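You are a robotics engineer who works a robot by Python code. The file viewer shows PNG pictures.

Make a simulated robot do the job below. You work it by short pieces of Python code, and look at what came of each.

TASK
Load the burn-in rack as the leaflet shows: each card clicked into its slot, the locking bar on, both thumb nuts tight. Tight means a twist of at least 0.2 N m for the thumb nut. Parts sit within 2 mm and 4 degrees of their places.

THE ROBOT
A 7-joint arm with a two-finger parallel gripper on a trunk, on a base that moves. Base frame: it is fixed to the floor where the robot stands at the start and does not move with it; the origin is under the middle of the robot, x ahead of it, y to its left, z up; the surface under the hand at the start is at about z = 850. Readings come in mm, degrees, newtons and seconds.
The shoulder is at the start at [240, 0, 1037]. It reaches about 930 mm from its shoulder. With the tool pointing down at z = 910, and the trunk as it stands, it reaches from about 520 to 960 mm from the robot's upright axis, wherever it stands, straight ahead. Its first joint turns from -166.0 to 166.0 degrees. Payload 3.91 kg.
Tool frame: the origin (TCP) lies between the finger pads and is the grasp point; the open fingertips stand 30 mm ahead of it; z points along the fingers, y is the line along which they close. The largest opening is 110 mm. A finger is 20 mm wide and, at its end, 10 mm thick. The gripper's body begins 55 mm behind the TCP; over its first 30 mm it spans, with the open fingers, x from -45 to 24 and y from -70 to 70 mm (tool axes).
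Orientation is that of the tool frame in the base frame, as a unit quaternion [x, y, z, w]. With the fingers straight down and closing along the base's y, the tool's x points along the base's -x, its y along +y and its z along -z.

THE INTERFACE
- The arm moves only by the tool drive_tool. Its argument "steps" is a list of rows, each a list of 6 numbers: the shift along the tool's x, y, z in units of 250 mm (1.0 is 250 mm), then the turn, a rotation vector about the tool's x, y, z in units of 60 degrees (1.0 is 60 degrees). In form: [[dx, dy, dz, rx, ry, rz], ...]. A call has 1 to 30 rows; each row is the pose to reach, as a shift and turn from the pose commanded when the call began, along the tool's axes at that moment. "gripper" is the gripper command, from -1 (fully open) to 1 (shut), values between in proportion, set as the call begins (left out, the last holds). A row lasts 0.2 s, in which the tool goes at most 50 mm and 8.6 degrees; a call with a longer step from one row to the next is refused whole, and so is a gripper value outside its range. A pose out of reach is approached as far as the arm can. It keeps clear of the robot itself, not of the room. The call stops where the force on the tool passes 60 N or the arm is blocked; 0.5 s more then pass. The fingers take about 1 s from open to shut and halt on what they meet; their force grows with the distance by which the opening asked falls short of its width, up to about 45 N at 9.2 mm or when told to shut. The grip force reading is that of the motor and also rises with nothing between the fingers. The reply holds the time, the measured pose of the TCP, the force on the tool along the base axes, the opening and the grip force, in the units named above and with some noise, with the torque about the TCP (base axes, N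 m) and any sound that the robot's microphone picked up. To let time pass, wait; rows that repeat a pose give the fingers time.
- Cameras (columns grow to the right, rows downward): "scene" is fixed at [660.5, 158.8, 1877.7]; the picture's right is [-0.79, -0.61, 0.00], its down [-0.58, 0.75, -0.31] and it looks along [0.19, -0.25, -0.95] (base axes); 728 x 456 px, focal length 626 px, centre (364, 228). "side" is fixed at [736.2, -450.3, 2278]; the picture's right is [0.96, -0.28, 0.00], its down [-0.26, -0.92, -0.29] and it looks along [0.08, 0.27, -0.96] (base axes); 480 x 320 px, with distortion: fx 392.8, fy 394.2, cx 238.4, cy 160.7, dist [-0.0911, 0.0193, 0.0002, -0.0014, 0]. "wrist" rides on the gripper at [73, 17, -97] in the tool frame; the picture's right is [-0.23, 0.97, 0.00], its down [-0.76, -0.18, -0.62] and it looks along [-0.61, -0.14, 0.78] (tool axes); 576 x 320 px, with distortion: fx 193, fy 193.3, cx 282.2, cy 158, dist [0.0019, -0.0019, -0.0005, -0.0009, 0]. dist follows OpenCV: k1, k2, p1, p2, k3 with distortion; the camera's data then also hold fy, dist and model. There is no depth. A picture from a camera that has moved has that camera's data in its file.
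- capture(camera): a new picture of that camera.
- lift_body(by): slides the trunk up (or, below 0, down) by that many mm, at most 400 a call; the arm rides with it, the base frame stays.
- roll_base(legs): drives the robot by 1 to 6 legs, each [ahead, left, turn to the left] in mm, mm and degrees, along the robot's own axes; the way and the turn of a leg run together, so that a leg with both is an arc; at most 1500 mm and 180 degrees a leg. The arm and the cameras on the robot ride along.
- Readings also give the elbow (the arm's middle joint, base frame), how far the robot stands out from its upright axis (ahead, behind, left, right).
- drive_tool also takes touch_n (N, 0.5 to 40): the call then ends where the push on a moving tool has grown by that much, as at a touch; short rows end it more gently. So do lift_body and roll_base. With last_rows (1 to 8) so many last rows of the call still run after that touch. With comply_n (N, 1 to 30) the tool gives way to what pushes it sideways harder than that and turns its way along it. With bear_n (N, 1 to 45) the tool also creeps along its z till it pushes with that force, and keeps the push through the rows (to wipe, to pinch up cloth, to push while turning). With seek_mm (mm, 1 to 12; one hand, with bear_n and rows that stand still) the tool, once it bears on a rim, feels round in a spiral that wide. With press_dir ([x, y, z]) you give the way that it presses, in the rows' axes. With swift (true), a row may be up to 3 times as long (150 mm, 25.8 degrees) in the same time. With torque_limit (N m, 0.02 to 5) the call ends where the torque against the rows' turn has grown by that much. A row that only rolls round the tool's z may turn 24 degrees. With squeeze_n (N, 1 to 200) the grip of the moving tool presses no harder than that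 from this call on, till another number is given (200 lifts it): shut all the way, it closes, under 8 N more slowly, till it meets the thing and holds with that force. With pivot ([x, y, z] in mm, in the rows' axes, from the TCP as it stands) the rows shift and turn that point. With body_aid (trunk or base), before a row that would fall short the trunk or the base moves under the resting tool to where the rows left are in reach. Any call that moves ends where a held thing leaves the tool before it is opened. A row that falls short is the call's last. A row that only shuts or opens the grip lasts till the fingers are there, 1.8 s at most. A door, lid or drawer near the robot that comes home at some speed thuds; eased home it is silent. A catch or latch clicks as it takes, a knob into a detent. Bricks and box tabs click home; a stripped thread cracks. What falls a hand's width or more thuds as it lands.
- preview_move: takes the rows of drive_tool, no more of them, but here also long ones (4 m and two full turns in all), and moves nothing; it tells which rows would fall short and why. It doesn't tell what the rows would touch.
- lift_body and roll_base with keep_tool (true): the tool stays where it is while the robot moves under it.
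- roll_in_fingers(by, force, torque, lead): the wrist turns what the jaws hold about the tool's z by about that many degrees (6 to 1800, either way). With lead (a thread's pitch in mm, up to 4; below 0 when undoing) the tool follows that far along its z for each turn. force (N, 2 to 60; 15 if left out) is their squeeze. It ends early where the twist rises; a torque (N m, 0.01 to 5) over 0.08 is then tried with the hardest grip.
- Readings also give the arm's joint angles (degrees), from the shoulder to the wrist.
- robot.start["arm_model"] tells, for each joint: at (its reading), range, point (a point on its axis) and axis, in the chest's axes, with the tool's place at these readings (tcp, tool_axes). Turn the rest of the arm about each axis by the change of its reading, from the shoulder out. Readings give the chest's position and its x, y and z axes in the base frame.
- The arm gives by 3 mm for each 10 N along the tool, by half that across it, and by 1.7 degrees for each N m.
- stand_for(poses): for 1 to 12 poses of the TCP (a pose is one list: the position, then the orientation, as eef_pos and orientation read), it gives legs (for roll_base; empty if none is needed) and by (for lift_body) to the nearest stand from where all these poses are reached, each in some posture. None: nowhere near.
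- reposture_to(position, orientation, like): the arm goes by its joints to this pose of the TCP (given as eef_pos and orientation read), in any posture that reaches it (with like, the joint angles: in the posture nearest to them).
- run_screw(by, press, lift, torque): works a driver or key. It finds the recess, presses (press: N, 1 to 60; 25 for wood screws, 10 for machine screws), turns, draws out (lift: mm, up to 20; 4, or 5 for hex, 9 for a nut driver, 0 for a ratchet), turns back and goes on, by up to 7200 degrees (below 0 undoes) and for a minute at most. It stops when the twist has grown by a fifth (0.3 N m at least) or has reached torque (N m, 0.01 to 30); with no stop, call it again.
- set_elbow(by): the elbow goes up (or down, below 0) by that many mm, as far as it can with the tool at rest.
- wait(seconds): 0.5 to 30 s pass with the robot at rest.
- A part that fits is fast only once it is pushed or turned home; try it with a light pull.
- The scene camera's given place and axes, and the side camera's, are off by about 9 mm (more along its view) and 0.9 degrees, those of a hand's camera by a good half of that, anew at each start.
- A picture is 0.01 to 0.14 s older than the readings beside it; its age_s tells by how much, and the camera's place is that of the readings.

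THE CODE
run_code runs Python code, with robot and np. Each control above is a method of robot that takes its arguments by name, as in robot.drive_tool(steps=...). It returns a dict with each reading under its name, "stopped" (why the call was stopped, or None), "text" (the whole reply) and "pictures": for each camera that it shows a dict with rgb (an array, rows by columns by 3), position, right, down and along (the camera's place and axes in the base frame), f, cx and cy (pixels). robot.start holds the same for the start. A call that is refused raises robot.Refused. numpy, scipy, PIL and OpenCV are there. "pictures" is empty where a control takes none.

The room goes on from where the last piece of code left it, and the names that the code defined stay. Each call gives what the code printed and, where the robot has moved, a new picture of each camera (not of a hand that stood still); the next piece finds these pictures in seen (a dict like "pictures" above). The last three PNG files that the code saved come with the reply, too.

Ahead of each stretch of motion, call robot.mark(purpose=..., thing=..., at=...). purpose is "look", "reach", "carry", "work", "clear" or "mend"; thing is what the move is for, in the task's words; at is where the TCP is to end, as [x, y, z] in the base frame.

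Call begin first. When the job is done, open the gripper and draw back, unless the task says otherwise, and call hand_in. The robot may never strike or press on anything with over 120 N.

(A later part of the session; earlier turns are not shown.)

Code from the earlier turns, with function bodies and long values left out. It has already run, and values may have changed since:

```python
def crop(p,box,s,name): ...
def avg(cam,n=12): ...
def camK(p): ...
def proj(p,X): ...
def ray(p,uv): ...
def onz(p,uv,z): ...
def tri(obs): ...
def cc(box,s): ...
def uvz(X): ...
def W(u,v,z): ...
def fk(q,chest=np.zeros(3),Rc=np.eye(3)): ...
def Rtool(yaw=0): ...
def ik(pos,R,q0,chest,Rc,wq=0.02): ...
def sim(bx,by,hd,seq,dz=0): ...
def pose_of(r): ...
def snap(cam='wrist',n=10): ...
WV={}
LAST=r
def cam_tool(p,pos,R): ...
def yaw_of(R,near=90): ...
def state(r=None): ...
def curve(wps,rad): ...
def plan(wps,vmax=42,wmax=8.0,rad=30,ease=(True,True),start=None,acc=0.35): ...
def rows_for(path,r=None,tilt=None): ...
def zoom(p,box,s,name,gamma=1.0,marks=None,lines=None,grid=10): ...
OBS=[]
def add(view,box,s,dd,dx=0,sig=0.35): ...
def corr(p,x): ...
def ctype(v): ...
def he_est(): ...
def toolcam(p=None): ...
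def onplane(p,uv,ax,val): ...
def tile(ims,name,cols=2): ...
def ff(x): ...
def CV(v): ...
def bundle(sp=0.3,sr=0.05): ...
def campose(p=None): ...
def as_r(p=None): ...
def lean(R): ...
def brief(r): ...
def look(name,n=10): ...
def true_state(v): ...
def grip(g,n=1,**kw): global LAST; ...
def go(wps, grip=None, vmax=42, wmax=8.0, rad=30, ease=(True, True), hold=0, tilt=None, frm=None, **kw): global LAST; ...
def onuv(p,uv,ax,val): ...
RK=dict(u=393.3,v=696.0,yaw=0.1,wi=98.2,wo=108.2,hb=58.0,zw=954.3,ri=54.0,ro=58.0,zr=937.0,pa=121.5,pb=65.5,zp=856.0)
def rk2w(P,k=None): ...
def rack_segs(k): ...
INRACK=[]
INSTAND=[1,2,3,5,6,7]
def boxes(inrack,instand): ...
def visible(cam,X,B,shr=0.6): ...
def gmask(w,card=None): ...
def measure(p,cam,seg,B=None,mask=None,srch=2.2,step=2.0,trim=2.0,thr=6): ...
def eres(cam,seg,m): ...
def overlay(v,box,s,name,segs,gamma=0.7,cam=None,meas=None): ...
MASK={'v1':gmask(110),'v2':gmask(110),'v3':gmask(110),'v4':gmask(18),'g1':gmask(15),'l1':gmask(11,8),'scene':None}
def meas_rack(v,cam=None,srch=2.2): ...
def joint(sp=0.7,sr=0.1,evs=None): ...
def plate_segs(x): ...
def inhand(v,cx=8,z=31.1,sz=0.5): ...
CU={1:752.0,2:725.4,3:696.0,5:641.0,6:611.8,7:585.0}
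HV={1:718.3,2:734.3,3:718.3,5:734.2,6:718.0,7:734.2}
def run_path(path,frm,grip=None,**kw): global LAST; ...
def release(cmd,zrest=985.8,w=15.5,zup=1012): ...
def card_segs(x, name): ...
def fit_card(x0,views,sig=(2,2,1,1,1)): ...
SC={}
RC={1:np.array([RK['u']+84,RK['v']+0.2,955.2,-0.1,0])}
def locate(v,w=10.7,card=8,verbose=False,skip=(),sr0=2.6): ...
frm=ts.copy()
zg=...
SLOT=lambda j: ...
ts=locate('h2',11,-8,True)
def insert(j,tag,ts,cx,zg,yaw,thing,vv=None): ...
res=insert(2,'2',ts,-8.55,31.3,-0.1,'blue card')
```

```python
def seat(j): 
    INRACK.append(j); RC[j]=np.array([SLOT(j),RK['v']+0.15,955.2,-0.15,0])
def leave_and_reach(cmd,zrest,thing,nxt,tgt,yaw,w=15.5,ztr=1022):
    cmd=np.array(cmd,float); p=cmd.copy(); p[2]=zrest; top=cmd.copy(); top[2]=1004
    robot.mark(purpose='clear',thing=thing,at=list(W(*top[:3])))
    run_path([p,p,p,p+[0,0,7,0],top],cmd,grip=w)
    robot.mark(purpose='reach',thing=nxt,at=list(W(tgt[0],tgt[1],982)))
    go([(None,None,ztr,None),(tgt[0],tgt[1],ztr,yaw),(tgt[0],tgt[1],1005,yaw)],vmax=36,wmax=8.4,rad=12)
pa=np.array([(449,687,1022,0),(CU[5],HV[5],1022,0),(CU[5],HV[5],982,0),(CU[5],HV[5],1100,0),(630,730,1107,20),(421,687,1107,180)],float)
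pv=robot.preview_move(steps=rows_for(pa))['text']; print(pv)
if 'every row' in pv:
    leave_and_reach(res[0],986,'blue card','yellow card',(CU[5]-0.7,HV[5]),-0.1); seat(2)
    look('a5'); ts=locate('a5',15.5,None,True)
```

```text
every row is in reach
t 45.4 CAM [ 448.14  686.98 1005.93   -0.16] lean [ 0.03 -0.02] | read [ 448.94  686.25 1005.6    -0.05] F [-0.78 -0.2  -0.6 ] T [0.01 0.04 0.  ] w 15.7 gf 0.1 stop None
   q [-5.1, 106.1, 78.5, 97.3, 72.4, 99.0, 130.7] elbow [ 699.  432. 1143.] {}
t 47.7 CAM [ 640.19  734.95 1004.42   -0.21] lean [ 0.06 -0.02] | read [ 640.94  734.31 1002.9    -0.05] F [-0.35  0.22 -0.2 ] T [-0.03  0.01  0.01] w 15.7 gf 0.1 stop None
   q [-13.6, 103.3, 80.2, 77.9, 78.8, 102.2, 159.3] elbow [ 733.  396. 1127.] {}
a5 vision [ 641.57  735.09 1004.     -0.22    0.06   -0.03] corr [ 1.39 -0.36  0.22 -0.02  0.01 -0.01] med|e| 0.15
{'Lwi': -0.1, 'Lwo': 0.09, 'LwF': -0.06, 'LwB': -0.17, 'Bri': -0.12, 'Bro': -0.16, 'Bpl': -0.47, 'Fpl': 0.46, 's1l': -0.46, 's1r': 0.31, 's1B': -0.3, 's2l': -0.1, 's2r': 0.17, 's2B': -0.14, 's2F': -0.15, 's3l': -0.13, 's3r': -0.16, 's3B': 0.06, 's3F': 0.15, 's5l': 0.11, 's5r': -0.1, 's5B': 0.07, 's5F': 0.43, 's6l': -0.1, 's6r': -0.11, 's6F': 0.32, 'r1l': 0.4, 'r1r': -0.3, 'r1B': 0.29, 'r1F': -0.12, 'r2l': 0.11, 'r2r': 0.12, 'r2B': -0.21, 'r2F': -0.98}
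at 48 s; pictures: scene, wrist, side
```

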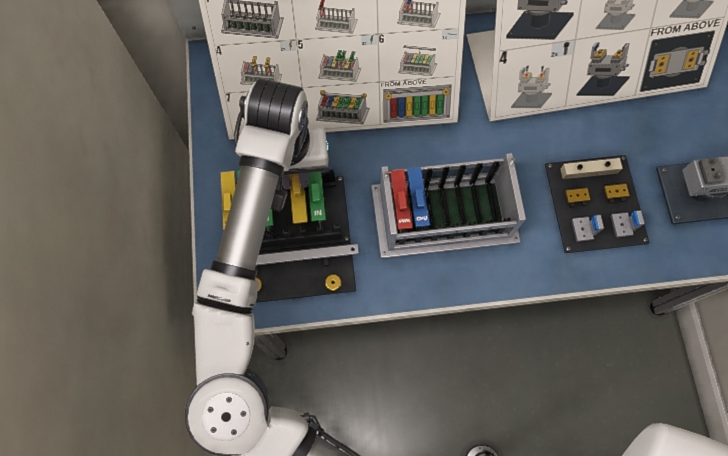

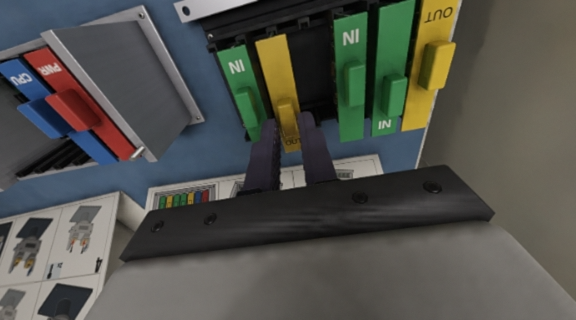

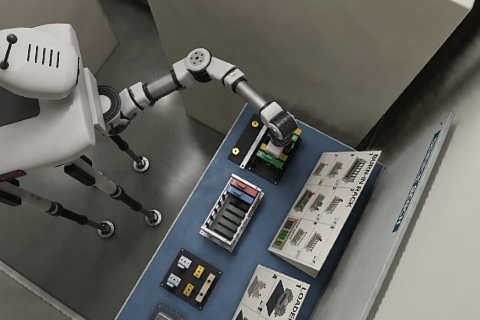

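```python
def pick_and_carry(j,slot,ts,yaw,yaw2,cx,thing):
    tag=str(j)
    go([(CU[j],HV[j],998,yaw),(CU[j],HV[j],982,yaw)],vmax=5,rad=3,frm=ts,touch_n=5); look('g'+tag); t=locate('g'+tag,15.5,None)
    if LAST['stopped'] is not None or abs(t[0]-CU[j])>1.6: print('check grasp'); return None
    grip(1)
    if not 9<LAST['gripper_width']<13: print('odd width'); return None
    INSTAND.remove(j); zg=t[2]-950.9
    cx=(SC[j][1]-t[1])*(1 if yaw>90 else -1)
    u=SLOT(slot); v=RK['v']+0.15-(1 if yaw2>90 else -1)*cx
    robot.mark(purpose='carry',thing=thing,at=list(W(u,v,1066)))
    if abs(yaw2-yaw)>90:
        go([(None,None,1098,None)],vmax=28,ease=(True,False))
        go([(t[0]-12,t[1]-4,1107,yaw+(yaw2-yaw)*0.1),(u,v,1107,yaw2),(u,v,1066,yaw2)],vmax=32,wmax=8.4,rad=10)
    else:
        go([(None,None,1108,None),(u,v,1108,yaw2),(u,v,1066,yaw2)],vmax=32,rad=12)
    name='h_%d'%slot; look(name,16); t=locate(name,11,cx); xh=inhand(name,cx,zg); print('cx from grasp',cx,'zg',zg)
    zoom(WV[name],(235,0,335,80),12,'a.png',0.5)
    return t,(cx+xh[0])/2,zg
st=pick_and_carry(5,3,ts,-0.15,179.85,8,'yellow card')
```

```text
t 49.5 CAM [640.05 734.37 980.68  -0.24] lean [ 0.17 -0.02] | read [638.9  735.1  980.5   -0.05] F [-0.5  -0.77  0.1 ] T [-0.02 -0.02  0.  ] w 15.7 gf 0.1 stop None
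   q [-14.2, 101.6, 81.4, 79.7, 80.0, 100.4, 158.7] elbow [ 735.  396. 1117.] {}
g5 vision [640.99 735.14 981.93  -0.24   0.1   -0.02] corr [ 1.21  1.16 -0.65  0.01  0.05  0.04] med|e| 0.21
t 50.3 CAM [640.14 734.31 980.69  -0.23] lean [ 0.17 -0.01] | read [638.97 735.03 980.5   -0.05] F [ 0.99 -0.15  0.  ] T [0.01 0.01 0.01] w 10.9 gf 44.4 stop None
   q [-14.2, 101.6, 81.4, 79.7, 80.0, 100.4, 158.7] elbow [ 735.  396. 1117.] {'mean force': [0.08, -0.28, 0.11]}
t 52.0 CAM [ 639.36  733.54 1098.48   -0.16] lean [ 0.   -0.07] | read [ 640.09  734.74 1098.1    -0.05] F [-0.14 -0.14 -0.4 ] T [ 0.04  0.03 -0.04] w 10.9 gf 45.1 stop None
   q [-9.9, 110.8, 76.4, 67.7, 74.9, 109.8, 162.9] elbow [ 709.  403. 1173.] {}
t 57.4 CAM [ 421.48  685.49 1066.31  179.89] lean [-0.27  0.29] | read [ 422.06  685.54 1066.8   180.06] F [ 0.13 -0.71 -0.8 ] T [0.01 0.05 0.02] w 10.9 gf 45.2 stop None
   q [-2.6, 116.7, 79.8, 92.0, 62.7, 97.8, -48.0] elbow [ 666.  424. 1208.] {}
h_3 vision [ 422.57  685.88 1067.43  179.92   -0.25    0.3 ] corr [-1.15  0.6  -0.96 -0.01 -0.    0.04] med|e| 0.11
in hand [ 8.6   0.11 30.46  0.   50.14 10.94] {'l': (56, 0.0), 'r': (57, -0.0), 'near': (32, 0.0), 'far': (8, -0.06)}
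cx from grasp 8.625450823933647 zg 31.03017312565987
at 57 s; pictures: scene, wrist, side, a.png
```

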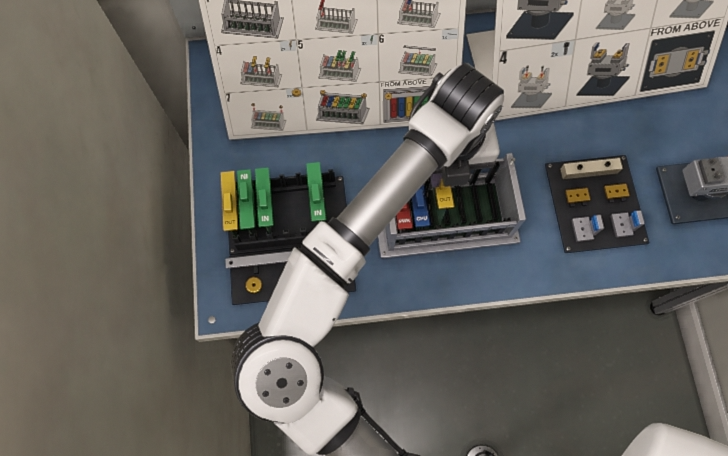

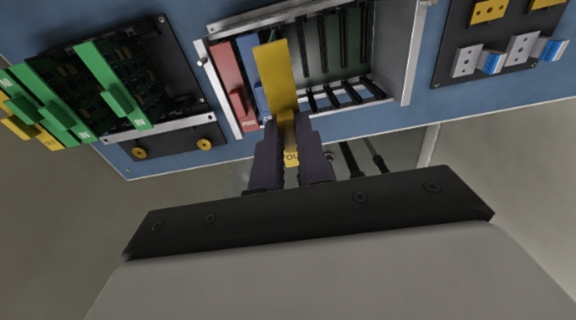

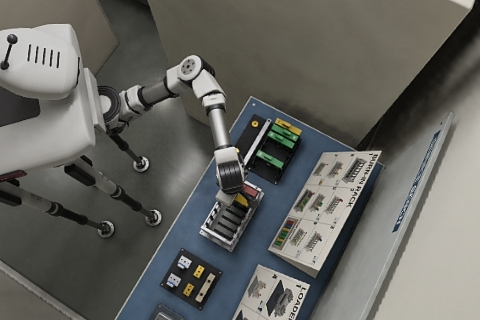

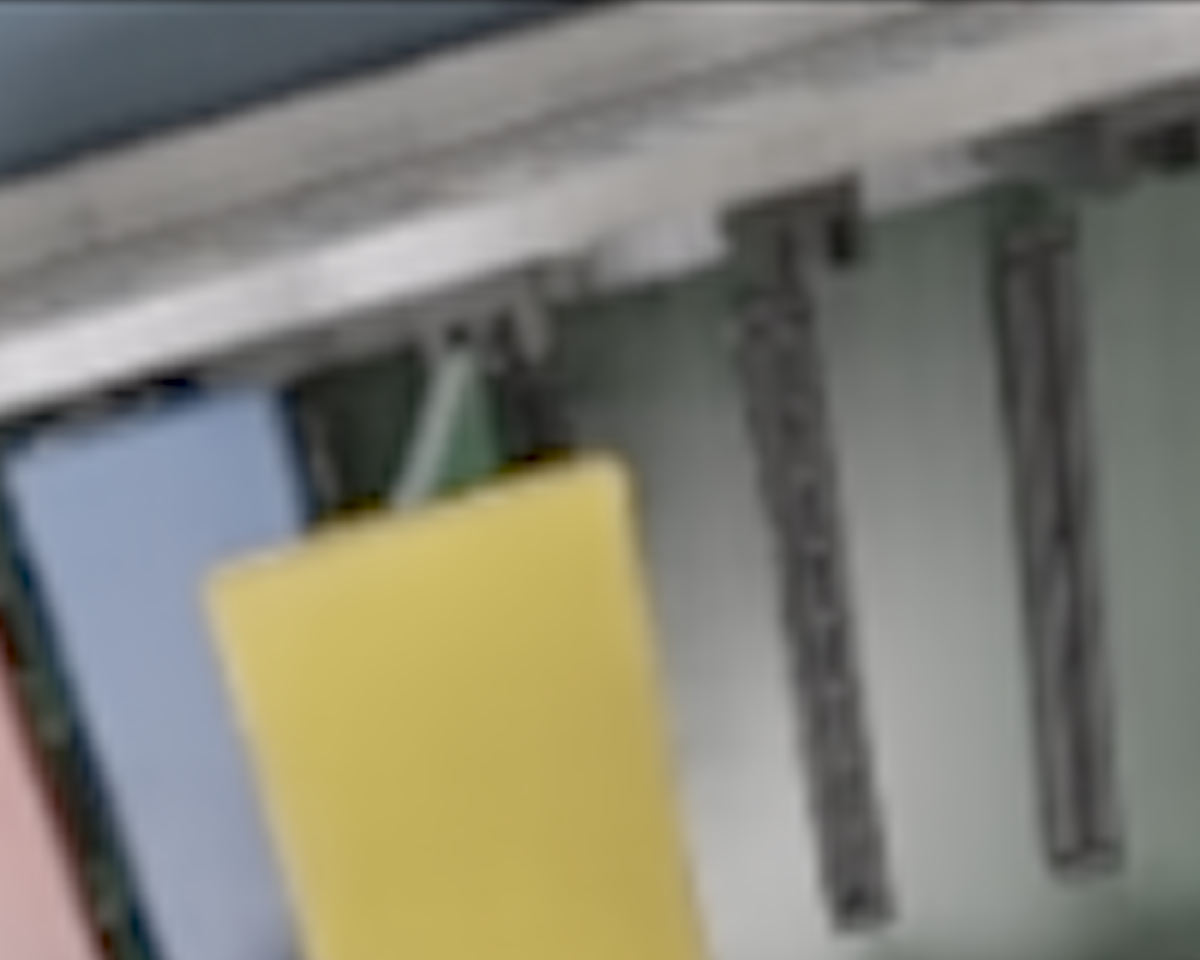

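```python
res=insert(3,'_3',st[0],st[1],st[2],179.85,'yellow card')
if res is not None and LAST.get('heard')=='snap':
    leave_and_reach(res[0],res[1][2],'yellow card','second yellow card',(CU[1]-0.7,HV[1]),179.9); seat(3)
    look('a1'); ts=locate('a1',15.5,None,True)
```

```text
t 61.8 CAM [422.13 686.72 991.65 179.91] lean [-0.09  0.06] | read [420.68 688.67 990.1  179.95] F [-0.77  0.36 -0.4 ] T [-0.11 -0.06 -0.02] w 10.9 gf 44.7 stop stopped in row 19: the force on the tool changed by as much as was asked; the commanded pose now lies on the row's line, as far along as the tool got
   q [-2.9, 111.0, 84.8, 98.1, 68.5, 91.8, -50.7] elbow [ 681.  435. 1168.] {'stopped in row 19': "the force on the tool changed by as much as was asked; the commanded pose now lies on the row's line, as far along as the tool got"}
i_3 vision [421.34 687.35 990.89 179.88  -0.01   0.04] corr [ 0.79 -1.2   0.09  0.04  0.07  0.02] med|e| 0.12
t 63.8 CAM [421.12 686.98 986.47 179.82] lean [0.04 0.48] | read [421.16 687.6  984.6  179.95] F [-0.91  0.5  21.8 ] T [ 0.03 -0.09 -0.01] w 10.9 gf 44.7 stop None
   q [-2.9, 110.6, 85.3, 98.6, 69.2, 91.2, -50.9] elbow [ 680.  435. 1168.] {'heard': 'snap'}
p_3 vision [421.15 687.03 985.25 179.85   0.12   0.43] corr [ 0.03 -0.93  0.93  0.07  0.03  0.06] med|e| 0.10
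in hand [ 8.74  0.01 30.1   0.35 50.02 11.03] {'l': (56, -0.0), 'r': (57, 0.09), 'near': (32, 0.0), 'far': (8, -0.02)}
plate top 955.1434152795296 heard snap
t 65.2 CAM [ 422.67  688.09 1003.57  179.86] lean [-0.03 -0.09] | read [ 421.81  688.51 1004.5   179.8 ] F [ 0.21 -0.07  0.8 ] T [0.01 0.01 0.01] w 15.7 gf 0.1 stop None
   q [-2.8, 111.9, 84.0, 97.1, 67.4, 93.0, -50.1] elbow [ 677.  433. 1176.] {}
t 68.2 CAM [ 750.25  717.42 1005.84  179.85] lean [-0.07 -0.08] | read [ 751.08  717.31 1005.9   179.8 ] F [ 0.35 -0.36  0.2 ] T [-0.   -0.01  0.  ] w 15.7 gf 0.0 stop None
   q [-19.6, 106.7, 86.5, 69.0, 75.4, 99.3, -5.2] elbow [ 751.  364. 1144.] {}
a1 vision [ 750.23  716.93 1006.13  179.95   -0.08   -0.09] corr [-0.02  0.53  0.08  0.01 -0.07  0.08] med|e| 0.20
{'Lwo': 0.08, 'LwF': 0.32, 'Rwi': -0.37, 'Rwo': 0.67, 'Fpl': -0.09, 's1l': -0.05, 's1r': 0.0, 's1B': -0.3, 's1F': -0.0, 's2l': -0.15, 's2r': 0.1, 's2B': -0.2, 's3l': -0.1, 's3r': 0.2, 's3B': 0.3, 's3F': 0.2, 's6l': 0.19, 's6r': -0.3, 's6F': 0.21}
at 68 s; pictures: scene, wrist, side
```

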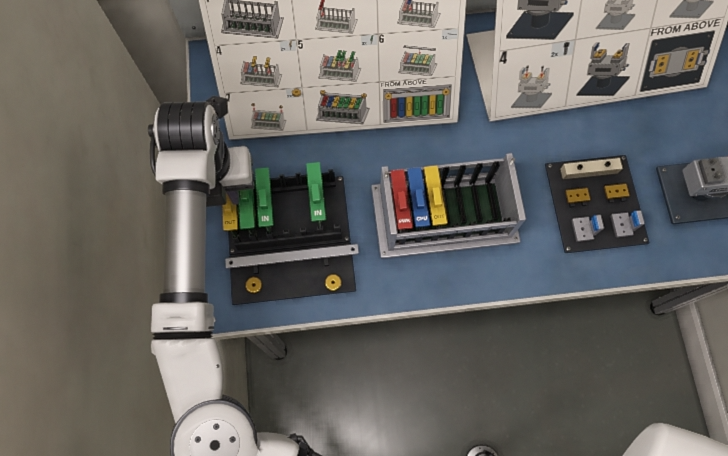

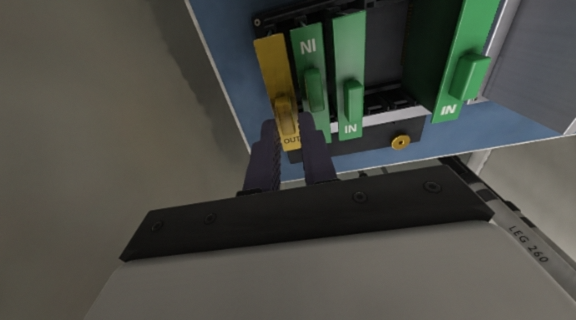

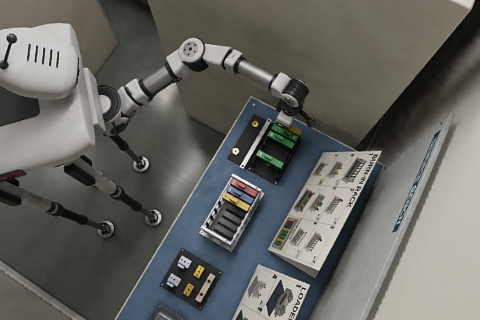

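```python
st=pick_and_carry(1,6,ts,179.9,179.85,8,'second yellow card')
```

```text
t 70.2 CAM [752.99 718.93 980.54 179.97] lean [-0.04 -0.07] | read [753.73 720.75 982.3  179.8 ] F [-0.06  0.92  0.2 ] T [-0.03  0.06  0.02] w 15.7 gf 0.4 stop None
   q [-20.0, 104.9, 87.7, 70.2, 76.7, 97.2, -5.4] elbow [ 750.  362. 1134.] {}
g1 vision [753.75 718.31 980.66 180.01  -0.02  -0.07] corr [-0.62  0.67  0.39  0.01 -0.01  0.05] med|e| 0.27
check grasp
at 70 s; pictures: scene, wrist, side
```

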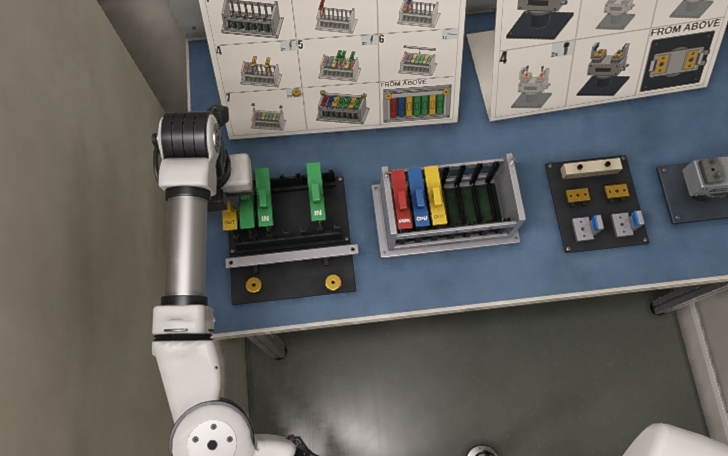

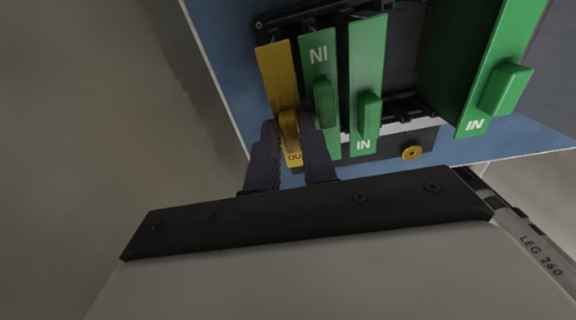

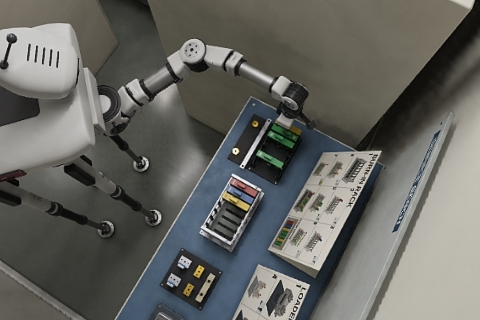

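```python
OBS[:]=[o for o in OBS if o[0]!='g1']; MASK.pop('g1',None)
def carry(j,slot,t,yaw,yaw2,thing):
    INSTAND.remove(j); zg=t[2]-950.9
    cx=(SC[j][1]-t[1])*(1 if yaw>90 else -1)
    u=SLOT(slot); v=RK['v']+0.15-(1 if yaw2>90 else -1)*cx
    robot.mark(purpose='carry',thing=thing,at=list(W(u,v,1066)))
    if abs(yaw2-yaw)>90:
        go([(None,None,1098,None)],vmax=28,ease=(True,False))
        go([(t[0]-12,t[1]-4,1107,yaw+(yaw2-yaw)*0.1),(u,v,1107,yaw2),(u,v,1066,yaw2)],vmax=32,wmax=8.4,rad=10)
    else:
        go([(None,None,1110,None),(u,v,1110,yaw2),(u,v,1066,yaw2)],vmax=30,rad=12)
    name='h_%d'%slot; look(name,16); t=locate(name,11,cx); xh=inhand(name,cx,zg); print('cx from grasp',cx,'zg',zg)
    zoom(WV[name],(235,0,335,80),12,'a.png',0.5)
    return t,(cx+xh[0])/2,zg
def shut(du,yaw):
    global LAST
    dy=du*(-1 if yaw>90 else 1)/250
    LAST=robot.drive_tool(steps=[[0,dy,0,0,0,0]]*2,gripper=1); brief(LAST)
    return 9<LAST['gripper_width']<13 and LAST['grasp_force']>35
t=true_state('g1')
if shut(-1.0,180): st=carry(1,6,t,179.9,179.85,'second yellow card')
```

```text
t 70.9 CAM [753.29 718.32 980.21 179.87] lean [ 0.19 -0.07] | read [753.43 719.76 981.5  179.8 ] F [0.78 0.35 1.  ] T [-0.01  0.11  0.  ] w 10.9 gf 45.0 stop None
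   q [-20.1, 105.0, 87.7, 70.4, 76.7, 97.2, -5.6] elbow [ 749.  363. 1135.] {}
t 75.8 CAM [ 336.56  685.7  1067.81  179.79] lean [-0.17 -0.  ] | read [ 336.22  686.3  1067.6   179.8 ] F [-0.56  0.15 -1.  ] T [-0.01 -0.01  0.02] w 10.9 gf 45.3 stop None
   q [9.1, 116.3, 81.0, 89.2, 63.5, 98.3, -56.5] elbow [ 613.  464. 1205.] {}
h_6 vision [ 335.25  685.43 1067.83  179.82   -0.09    0.01] corr [ 1.46 -0.04 -0.04  0.01  0.05  0.07] med|e| 0.18
in hand [ 8.19  0.08 29.94  0.22 49.98 10.94] {'l': (55, -0.02), 'r': (56, -0.02), 'near': (32, -0.01), 'far': (8, 0.03)}
cx from grasp 8.088989391441146 zg 29.762335321559817
at 76 s; pictures: scene, wrist, side, a.png
```

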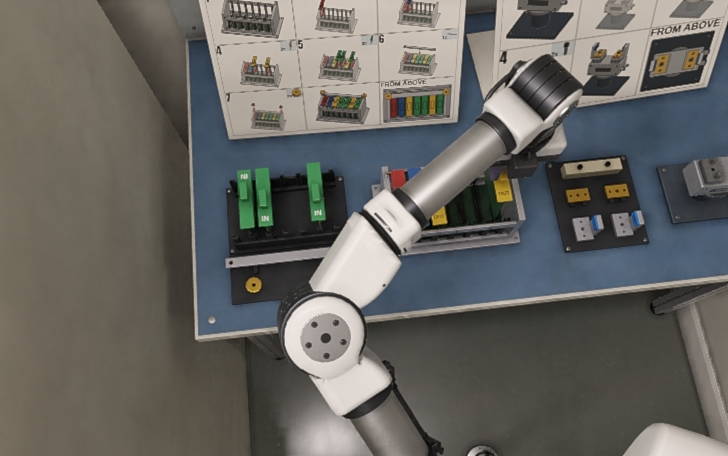

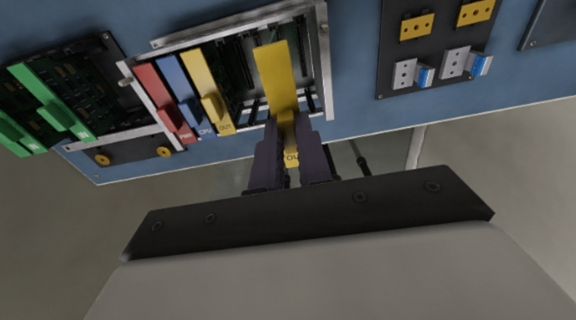

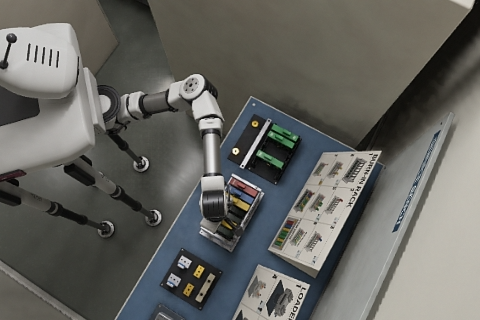

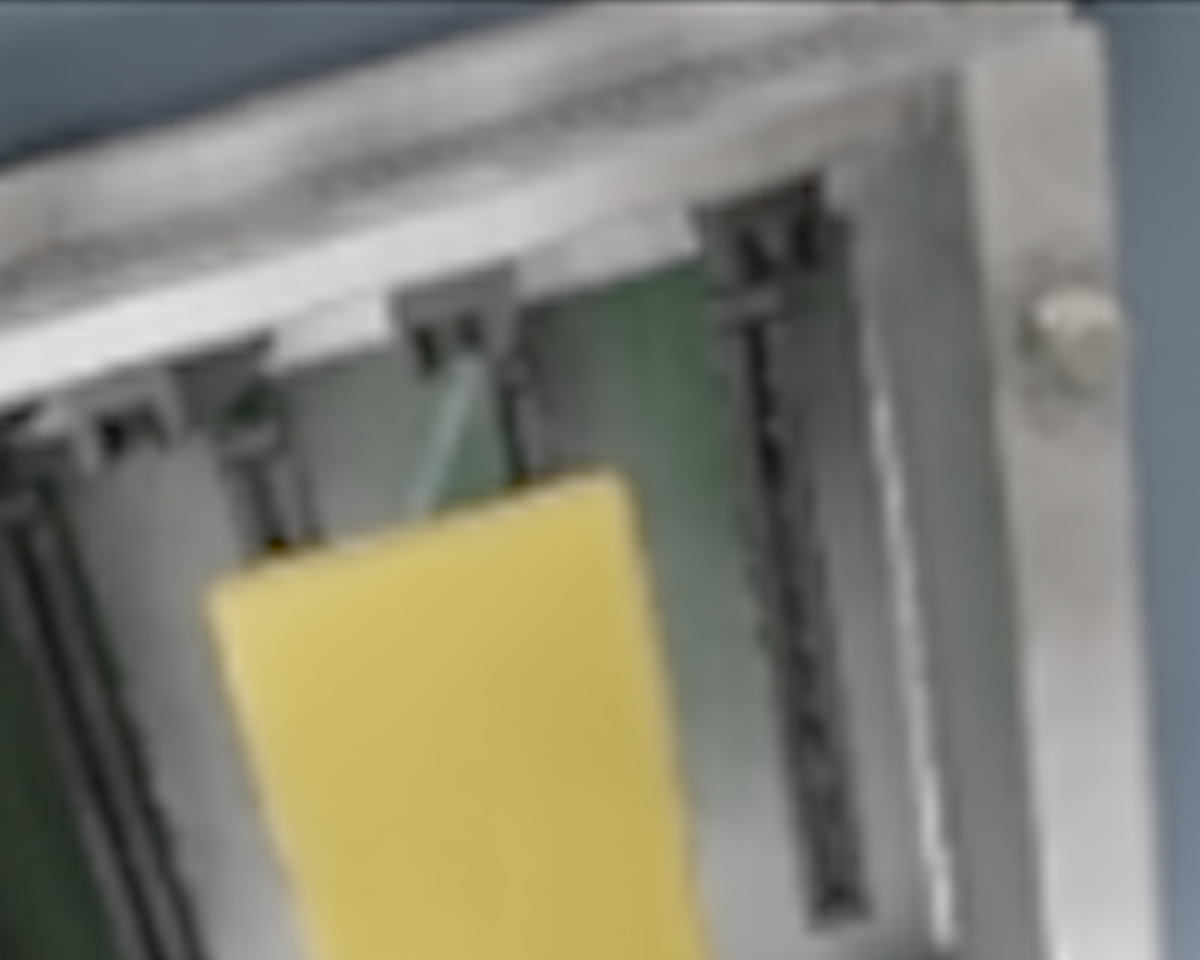

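```python
frm=st[0].copy(); frm[0]+=0.3
res=insert(6,'_6',frm,st[1],29.9,179.85,'second yellow card')
if res is not None and LAST.get('heard')=='snap':
    leave_and_reach(res[0],res[1][2],'second yellow card','green card',(CU[6]-0.5,HV[6]),179.9); seat(6)
    look('a6'); ts=locate('a6',15.5,None,True)
```

```text
t 77.6 CAM [ 337.52  688.18 1050.92  179.83] lean [-0.14 -0.23] | read [ 336.74  688.77 1051.3   179.8 ] F [ 0.13 -1.56  1.  ] T [ 0.15 -0.04  0.  ] w 10.9 gf 44.5 stop stopped in row 6: the force on the tool changed by as much as was asked; the commanded pose now lies on the row's line, as far along as the tool got
   q [9.0, 115.1, 82.2, 90.1, 64.4, 97.1, -56.5] elbow [ 614.  467. 1195.] {'stopped in row 6': "the force on the tool changed by as much as was asked; the commanded pose now lies on the row's line, as far along as the tool got"}
i_6 vision [ 337.03  688.06 1051.38  179.82   -0.06   -0.2 ] corr [ 0.68  0.32 -0.36 -0.01  0.07  0.04] med|e| 0.16
stopped high
at 78 s; pictures: scene, wrist, side
```

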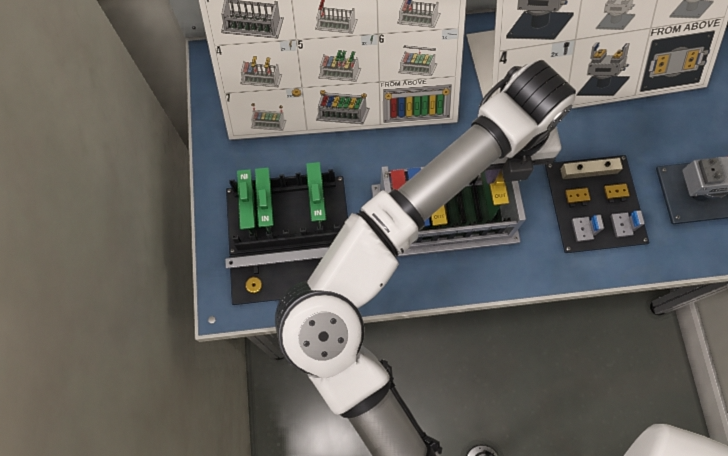

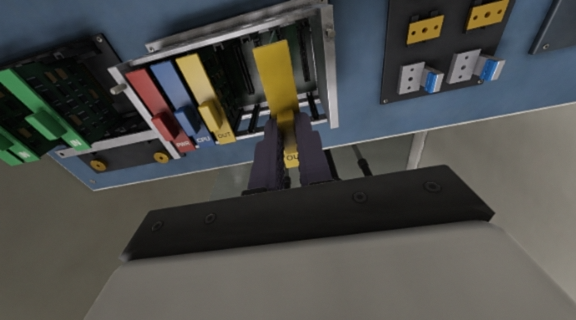

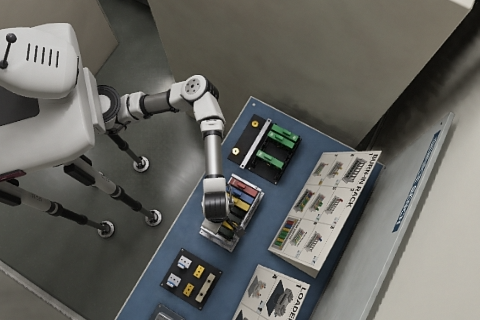

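```python
xh=inhand('i_6',8.1,29.9)
tile([zoom(WV['i_6'],(250,10,300,60),14,None,0.5),zoom(WV['h_6'],(250,10,300,60),14,None,0.5)],'a.png')
tc=toolcam()
```

```text
in hand [ 8.16  0.12 30.02  0.12 49.98 10.96] {'l': (55, -0.01), 'r': (56, -0.0), 'near': (32, 0.0), 'far': (8, 0.01)}
at 78 s; pictures: a.png
```

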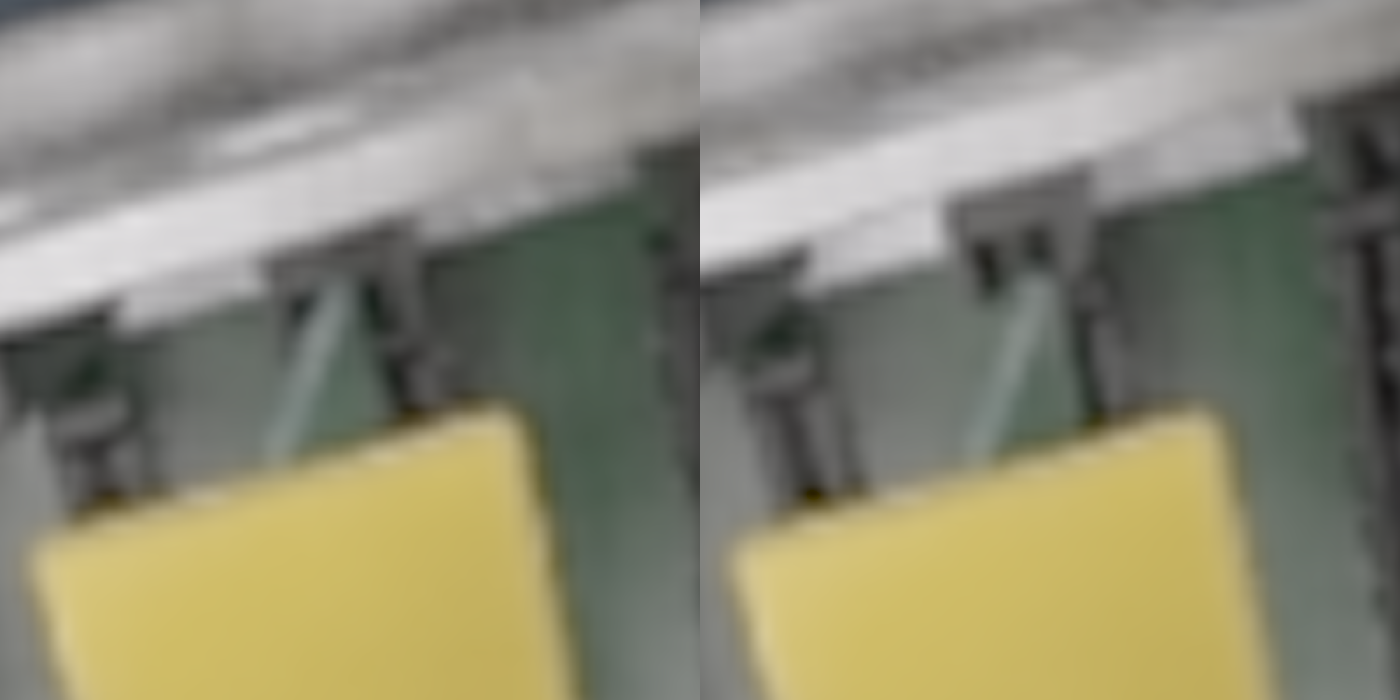

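```python
t=true_state('i_6'); frm=np.r_[t[0],t[1]+0.2,t[2],t[3],0,0]
u,v,zs=SLOT(6),687.05,985.1
robot.mark(purpose='mend',thing='second yellow card',at=list(W(u,v,zs)))
path=[(u,v+0.4,t[2]+1.5,179.85),(u,v,t[2]+1.5,179.85)]+list(plan([(u,v,zs,179.85)],vmax=5,start=np.array([u,v,t[2]+1.5,179.85])))
run_path(path,frm,touch_n=7); look('i_6b'); t2=locate('i_6b',11,8.15)
def press(tag,t2,cx,zg,thing):
    zs=955.2+zg; robot.mark(purpose='work',thing=thing,at=list(W(t2[0],t2[1],zs)))
    cmd=np.array([t2[0],t2[1],zs-11,t2[3]])
    go([cmd],vmax=2.5,frm=np.r_[t2[:4],0,0],touch_n=30); look('p'+tag); t3=locate('p'+tag,11,cx); x=inhand('p'+tag,cx,zg,1.0)
    print('plate top',t3[2]-x[2],'heard',LAST.get('heard'))
    return cmd,t3
if t2[2]<zs+9:
    res=press('_6',t2,8.15,29.9,'second yellow card')
    if LAST.get('heard')=='snap':
        leave_and_reach(res[0],res[1][2],'second yellow card','green card',(CU[6]-0.5,HV[6]),179.9); seat(6)
        look('a6'); ts=locate('a6',15.5,None,True)
```

```text
t 81.8 CAM [338.14 688.1  991.35 179.76] lean [-0.03  0.08] | read [337.31 688.48 991.3  179.8 ] F [ 0.28 -0.29  1.2 ] T [-0.06  0.02  0.  ] w 10.9 gf 45.6 stop stopped in row 18: the force on the tool changed by as much as was asked; the commanded pose now lies on the row's line, as far along as the tool got
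   q [7.9, 111.3, 86.1, 95.5, 68.5, 91.5, -58.6] elbow [ 628.  471. 1172.] {'stopped in row 18': "the force on the tool changed by as much as was asked; the commanded pose now lies on the row's line, as far along as the tool got"}
i_6b vision [337.7  687.41 990.83 179.86  -0.05   0.12] corr [ 0.44  0.22  0.77 -0.04 -0.07  0.08] med|e| 0.29
t 83.9 CAM [337.73 687.31 985.   179.91] lean [-0.11  0.18] | read [337.73 688.33 985.6  179.81] F [ 0.58  1.27 23.5 ] T [0.13 0.1  0.03] w 10.9 gf 45.4 stop None
   q [7.9, 110.7, 86.6, 95.9, 69.1, 90.8, -58.7] elbow [ 628.  473. 1168.] {'heard': 'snap'}
p_6 vision [337.65 687.12 984.89 179.92  -0.09   0.22] corr [ 0.17  0.13  0.19 -0.03  0.02  0.02] med|e| 0.30
in hand [ 8.14  0.18 29.98 -0.02 49.98 11.09] {'l': (55, 0.01), 'r': (57, -0.0), 'near': (32, -0.02), 'far': (7, 0.03)}
plate top 954.9104418184398 heard snap
t 85.4 CAM [ 338.31  685.56 1005.8   179.84] lean [-0.22  0.23] | read [ 338.99  687.61 1005.6   179.81] F [-0.91  0.79  0.3 ] T [-0.01  0.    0.  ] w 15.6 gf 0.1 stop None
   q [7.7, 112.4, 85.0, 95.0, 67.4, 92.4, -58.3] elbow [ 628.  467. 1180.] {}
t 88.1 CAM [ 610.15  717.67 1003.23  180.02] lean [-0.04 -0.14] | read [ 610.94  719.49 1003.8   179.96] F [-0.35 -0.07  0.7 ] T [ 0.02  0.04 -0.01] w 15.6 gf 0.1 stop None
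   q [-15.2, 108.1, 84.7, 84.3, 72.5, 97.0, -25.2] elbow [ 732.  383. 1152.] {}
a6 vision [ 611.75  718.73 1003.74  179.9    -0.01   -0.12] corr [-1.58 -0.18 -0.82 -0.01  0.1  -0.07] med|e| 0.14
{'Lwi': -0.02, 'Lwo': -0.03, 'LwB': 0.25, 'Fri': -0.83, 'Fro': 0.75, 'Fpl': 0.14, 's2l': -0.21, 's2r': 0.09, 's2B': 0.84, 's2F': -0.01, 's3l': -0.07, 's3r': 0.0, 's3B': 0.12, 's3F': 0.07, 's6l': 0.28, 's6r': 0.09, 's6B': -0.1, 's6F': 0.17, 'r1l': 0.07, 'r1r': -0.4, 'r1B': -0.55, 'r1F': -0.46, 'r2l': -0.0, 'r2r': -0.46, 'r2B': 0.05, 'r2F': -0.78, 'r3l': 0.51, 'r3r': 0.14, 'r3B': -1.29, 'r3F': -0.1}
at 88 s; pictures: scene, wrist, side
```

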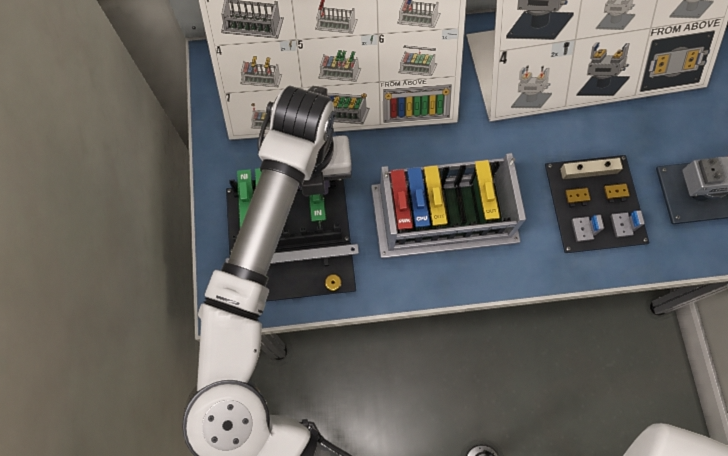

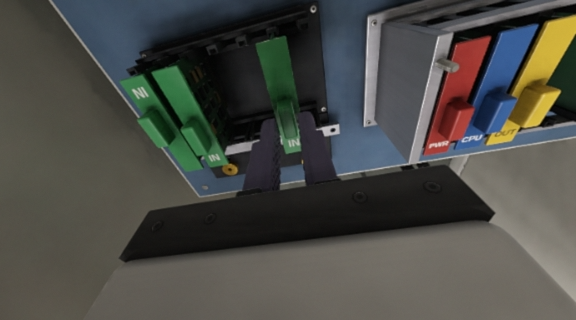

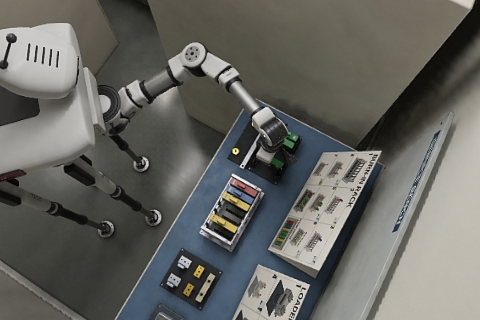

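```python
def pick_and_carry(j,slot,ts,yaw,yaw2,thing):
    tag='_c%d'%j; frm=ts.copy(); frm[0]+=0.3*(CU[j]-ts[0])
    go([(CU[j],HV[j],998,yaw),(CU[j],HV[j],982.2,yaw)],vmax=5,rad=3,frm=frm,touch_n=5); look('g'+tag); t=locate('g'+tag,15.5,None)
    du=CU[j]-t[0]
    if LAST['stopped'] is not None or abs(du)>2.5: print('check grasp'); return None
    if abs(du)>1.0: ok=shut(0.6*du,yaw)
    else: grip(1); ok=9<LAST['gripper_width']<13
    if not ok: print('odd grip'); return None
    return carry(j,slot,t,yaw,yaw2,thing)
def insert2(j,st,yaw,thing):
    t,cx,zg=st; sgn=1 if yaw>90 else -1
    v=RK['v']+0.0026*28*(4-j)-0.15-sgn*cx
    frm=t.copy(); frm[0]+=0.15*(SLOT(j)-t[0]); frm[1]+=0.15*(v-t[1])
    return insert(j,'_%d'%j,frm,cx,zg,yaw,thing,vv=v)
st=pick_and_carry(6,4,ts,179.9,179.85,'green card')
```

```text
t 89.8 CAM [611.38 718.94 982.49 179.91] lean [ 0.09 -0.15] | read [612.01 720.39 982.2  179.95] F [ 0.42 -0.15 -0.6 ] T [ 0.01  0.01 -0.04] w 15.6 gf 0.1 stop None
   q [-15.6, 106.7, 85.9, 85.7, 73.7, 95.3, -25.7] elbow [ 736.  383. 1146.] {}
g_c6 vision [612.17 718.97 982.83 179.89   0.01  -0.19] corr [-0.92  0.29 -0.17  0.02 -0.06 -0.08] med|e| 0.20
t 90.6 CAM [611.37 718.93 982.1  179.92] lean [ 0.1  -0.16] | read [611.94 720.33 981.9  179.95] F [0.22 0.35 0.  ] T [-0.03  0.    0.01] w 10.9 gf 44.8 stop None
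   q [-15.6, 106.6, 85.9, 85.8, 73.7, 95.3, -25.7] elbow [ 734.  384. 1145.] {'mean force': [-0.1, 0.01, 0.13]}
t 94.5 CAM [ 393.11  687.91 1066.66  179.87] lean [0.15 0.03] | read [ 393.02  687.33 1066.7   179.95] F [ 0.42 -0.85 -0.1 ] T [ 0.01 -0.01 -0.04] w 10.9 gf 44.7 stop None
   q [1.9, 114.2, 78.4, 91.4, 65.3, 100.1, -52.2] elbow [ 652.  448. 1195.] {}
h_4 vision [ 392.81  686.13 1066.33  179.85    0.15    0.04] corr [ 0.72  1.1   1.29 -0.    0.01 -0.01] med|e| 0.11
in hand [ 7.48 -0.29 31.43  0.54 50.05 11.04] {'l': (55, 0.09), 'r': (55, 0.02), 'near': (32, 0.06), 'far': (8, -0.03)}
cx from grasp 7.3951477315337115 zg 31.932833996381305
at 94 s; pictures: scene, wrist, side, a.png
```

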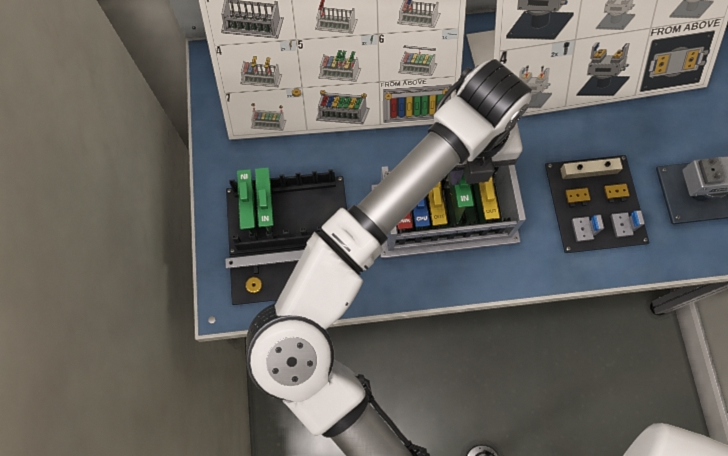

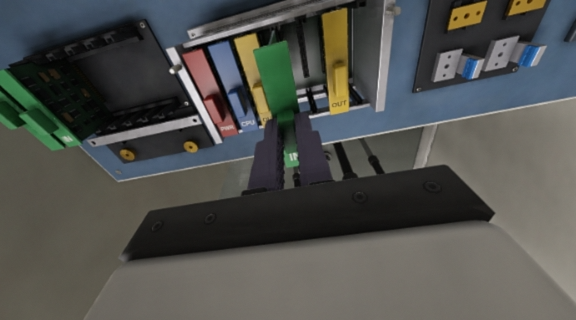

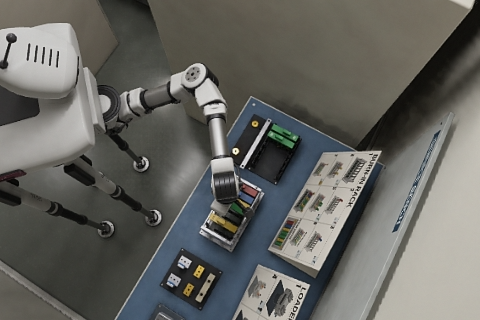

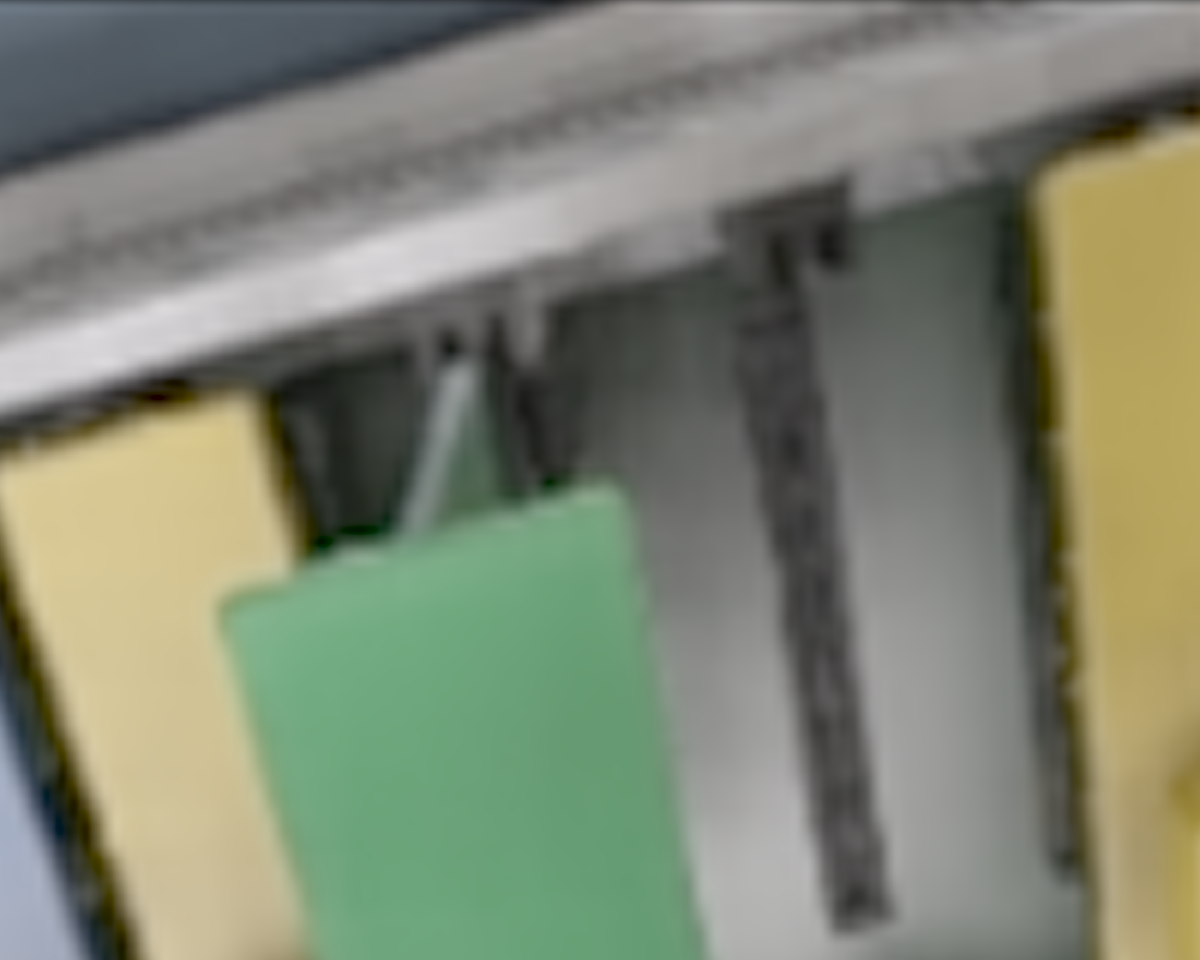

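```python
res=insert2(4,st,179.85,'green card')
if res is not None and LAST.get('heard')=='snap':
    leave_and_reach(res[0],res[1][2],'green card','second green card',(CU[3]-0.3,HV[3]),179.9); seat(4)
    look('a3'); ts=locate('a3',15.5,None,True)
```

```text
t 98.8 CAM [393.92 687.97 991.99 179.9 ] lean [-0.06  0.12] | read [393.17 688.6  993.1  179.95] F [-0.42  0.15  1.1 ] T [-0.08 -0.01  0.01] w 10.9 gf 45.0 stop stopped in row 19: the force on the tool changed by as much as was asked; the commanded pose now lies on the row's line, as far along as the tool got
   q [0.9, 109.3, 83.6, 97.4, 70.1, 93.5, -54.1] elbow [ 667.  452. 1161.] {'stopped in row 19': "the force on the tool changed by as much as was asked; the commanded pose now lies on the row's line, as far along as the tool got"}
i_4 vision [392.89 688.08 992.15 179.85   0.02   0.17] corr [ 1.2  -0.1  -0.35 -0.03  0.1   0.02] med|e| 0.27
t 100.9 CAM [393.47 688.46 986.81 179.85] lean [0.14 0.23] | read [392.18 688.47 986.4  179.95] F [ 4.01 -1.53 22.6 ] T [ 0.14  0.04 -0.06] w 10.9 gf 45.1 stop None
   q [1.0, 108.8, 84.2, 97.7, 70.7, 93.0, -54.3] elbow [ 664.  456. 1160.] {'heard': 'snap'}
p_4 vision [392.76 687.79 986.31 179.8    0.14   0.27] corr [ 0.93  0.16  0.69 -0.04  0.04 -0.03] med|e| 0.20
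in hand [ 7.5   0.02 31.44  0.18 50.01 11.03] {'l': (55, 0.0), 'r': (49, 0.0), 'near': (32, 0.03), 'far': (8, -0.04)}
plate top 954.877686799666 heard snap
t 102.4 CAM [ 391.87  687.1  1004.5   179.72] lean [0.1  0.23] | read [ 391.76  689.18 1003.9   179.91] F [-0.21 -0.07 -0.4 ] T [0.02 0.04 0.01] w 15.8 gf 0.1 stop None
   q [1.1, 110.2, 82.8, 96.7, 69.3, 94.3, -53.9] elbow [ 663.  451. 1166.] {}
t 105.2 CAM [ 695.92  717.27 1003.75  179.7 ] lean [-0.32  0.01] | read [ 694.72  718.11 1003.9   179.8 ] F [ 0.98 -0.72  0.7 ] T [-0.01 -0.01  0.  ] w 15.8 gf 0.0 stop None
   q [-19.0, 105.7, 83.8, 76.6, 75.7, 99.4, -13.7] elbow [ 748.  365. 1140.] {}
a3 vision [ 696.9   717.25 1003.92  179.72   -0.37   -0.01] corr [-1.07  0.28  0.03  0.01 -0.05 -0.02] med|e| 0.25
{'Lwi': -0.42, 'Lwo': -0.02, 'LwF': 0.27, 'Rwi': 0.57, 'Rwo': -0.12, 'RwB': 0.04, 'Fpl': 0.44, 's2l': -0.2, 's2r': 0.31, 's2B': -0.2, 's3l': 0.12, 's3r': -0.16, 's3B': 0.11, 's3F': 0.2, 'r1l': 0.37, 'r1r': 0.45, 'r1F': -0.4, 'r2l': 0.25, 'r2F': -0.59}
at 105 s; pictures: scene, wrist, side
```

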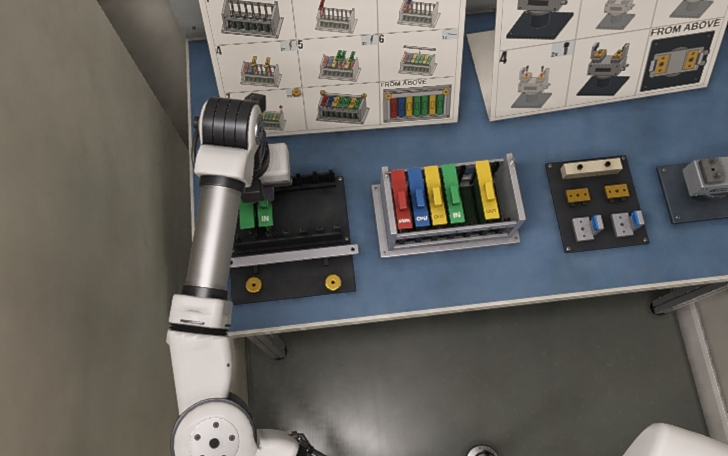

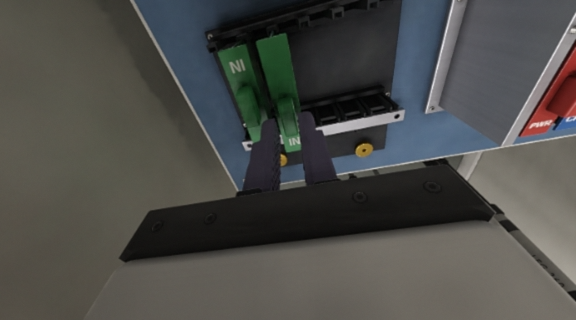

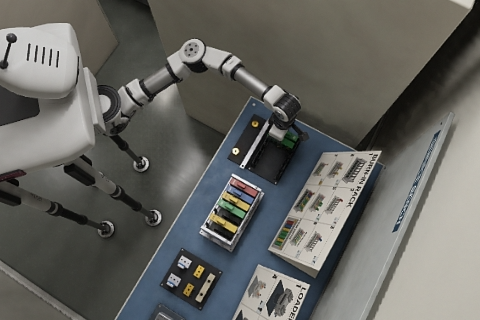

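```python
st=pick_and_carry(3,5,ts,179.9,179.85,'second green card')
```

```text
t 107.0 CAM [696.14 720.02 982.48 180.32] lean [0.21 0.03] | read [696.45 720.36 981.5  180.32] F [-0.49  0.08 -0.3 ] T [-0.03  0.03  0.03] w 15.8 gf 0.1 stop None
   q [-19.1, 104.3, 85.2, 77.9, 77.2, 97.5, -14.8] elbow [ 754.  369. 1133.] {}
g_c3 vision [696.53 719.74 981.97 180.38   0.23   0.08] corr [-0.36  0.05  0.63 -0.04 -0.02  0.07] med|e| 0.14
t 107.8 CAM [696.16 720.02 982.49 180.31] lean [0.22 0.03] | read [696.52 720.29 981.5  180.32] F [0.36 0.77 0.2 ] T [-0.03  0.    0.01] w 11.1 gf 45.0 stop None
   q [-19.1, 104.3, 85.2, 77.9, 77.2, 97.5, -14.8] elbow [ 754.  369. 1133.] {'mean force': [-0.17, -0.26, -0.07]}
t 112.3 CAM [ 364.62  686.84 1067.27  179.88] lean [-0.13 -0.35] | read [ 365.02  687.91 1066.6   179.8 ] F [-0.49  0.08  0.  ] T [0.02 0.04 0.03] w 11.1 gf 44.9 stop None
   q [6.0, 113.6, 78.2, 89.9, 65.7, 101.0, -54.8] elbow [ 636.  460. 1190.] {}
h_5 vision [ 365.03  686.66 1067.34  179.87   -0.07   -0.33] corr [-0.24  0.26  0.1  -0.    0.05  0.03] med|e| 0.20
in hand [ 6.68 -0.18 30.71  0.83 50.05 11.01] {'l': (51, 0.07), 'r': (54, -0.01), 'near': (30, -0.0), 'far': (7, 0.01)}
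cx from grasp 6.822240580805101 zg 31.06947725407929
at 112 s; pictures: scene, wrist, side, a.png
```

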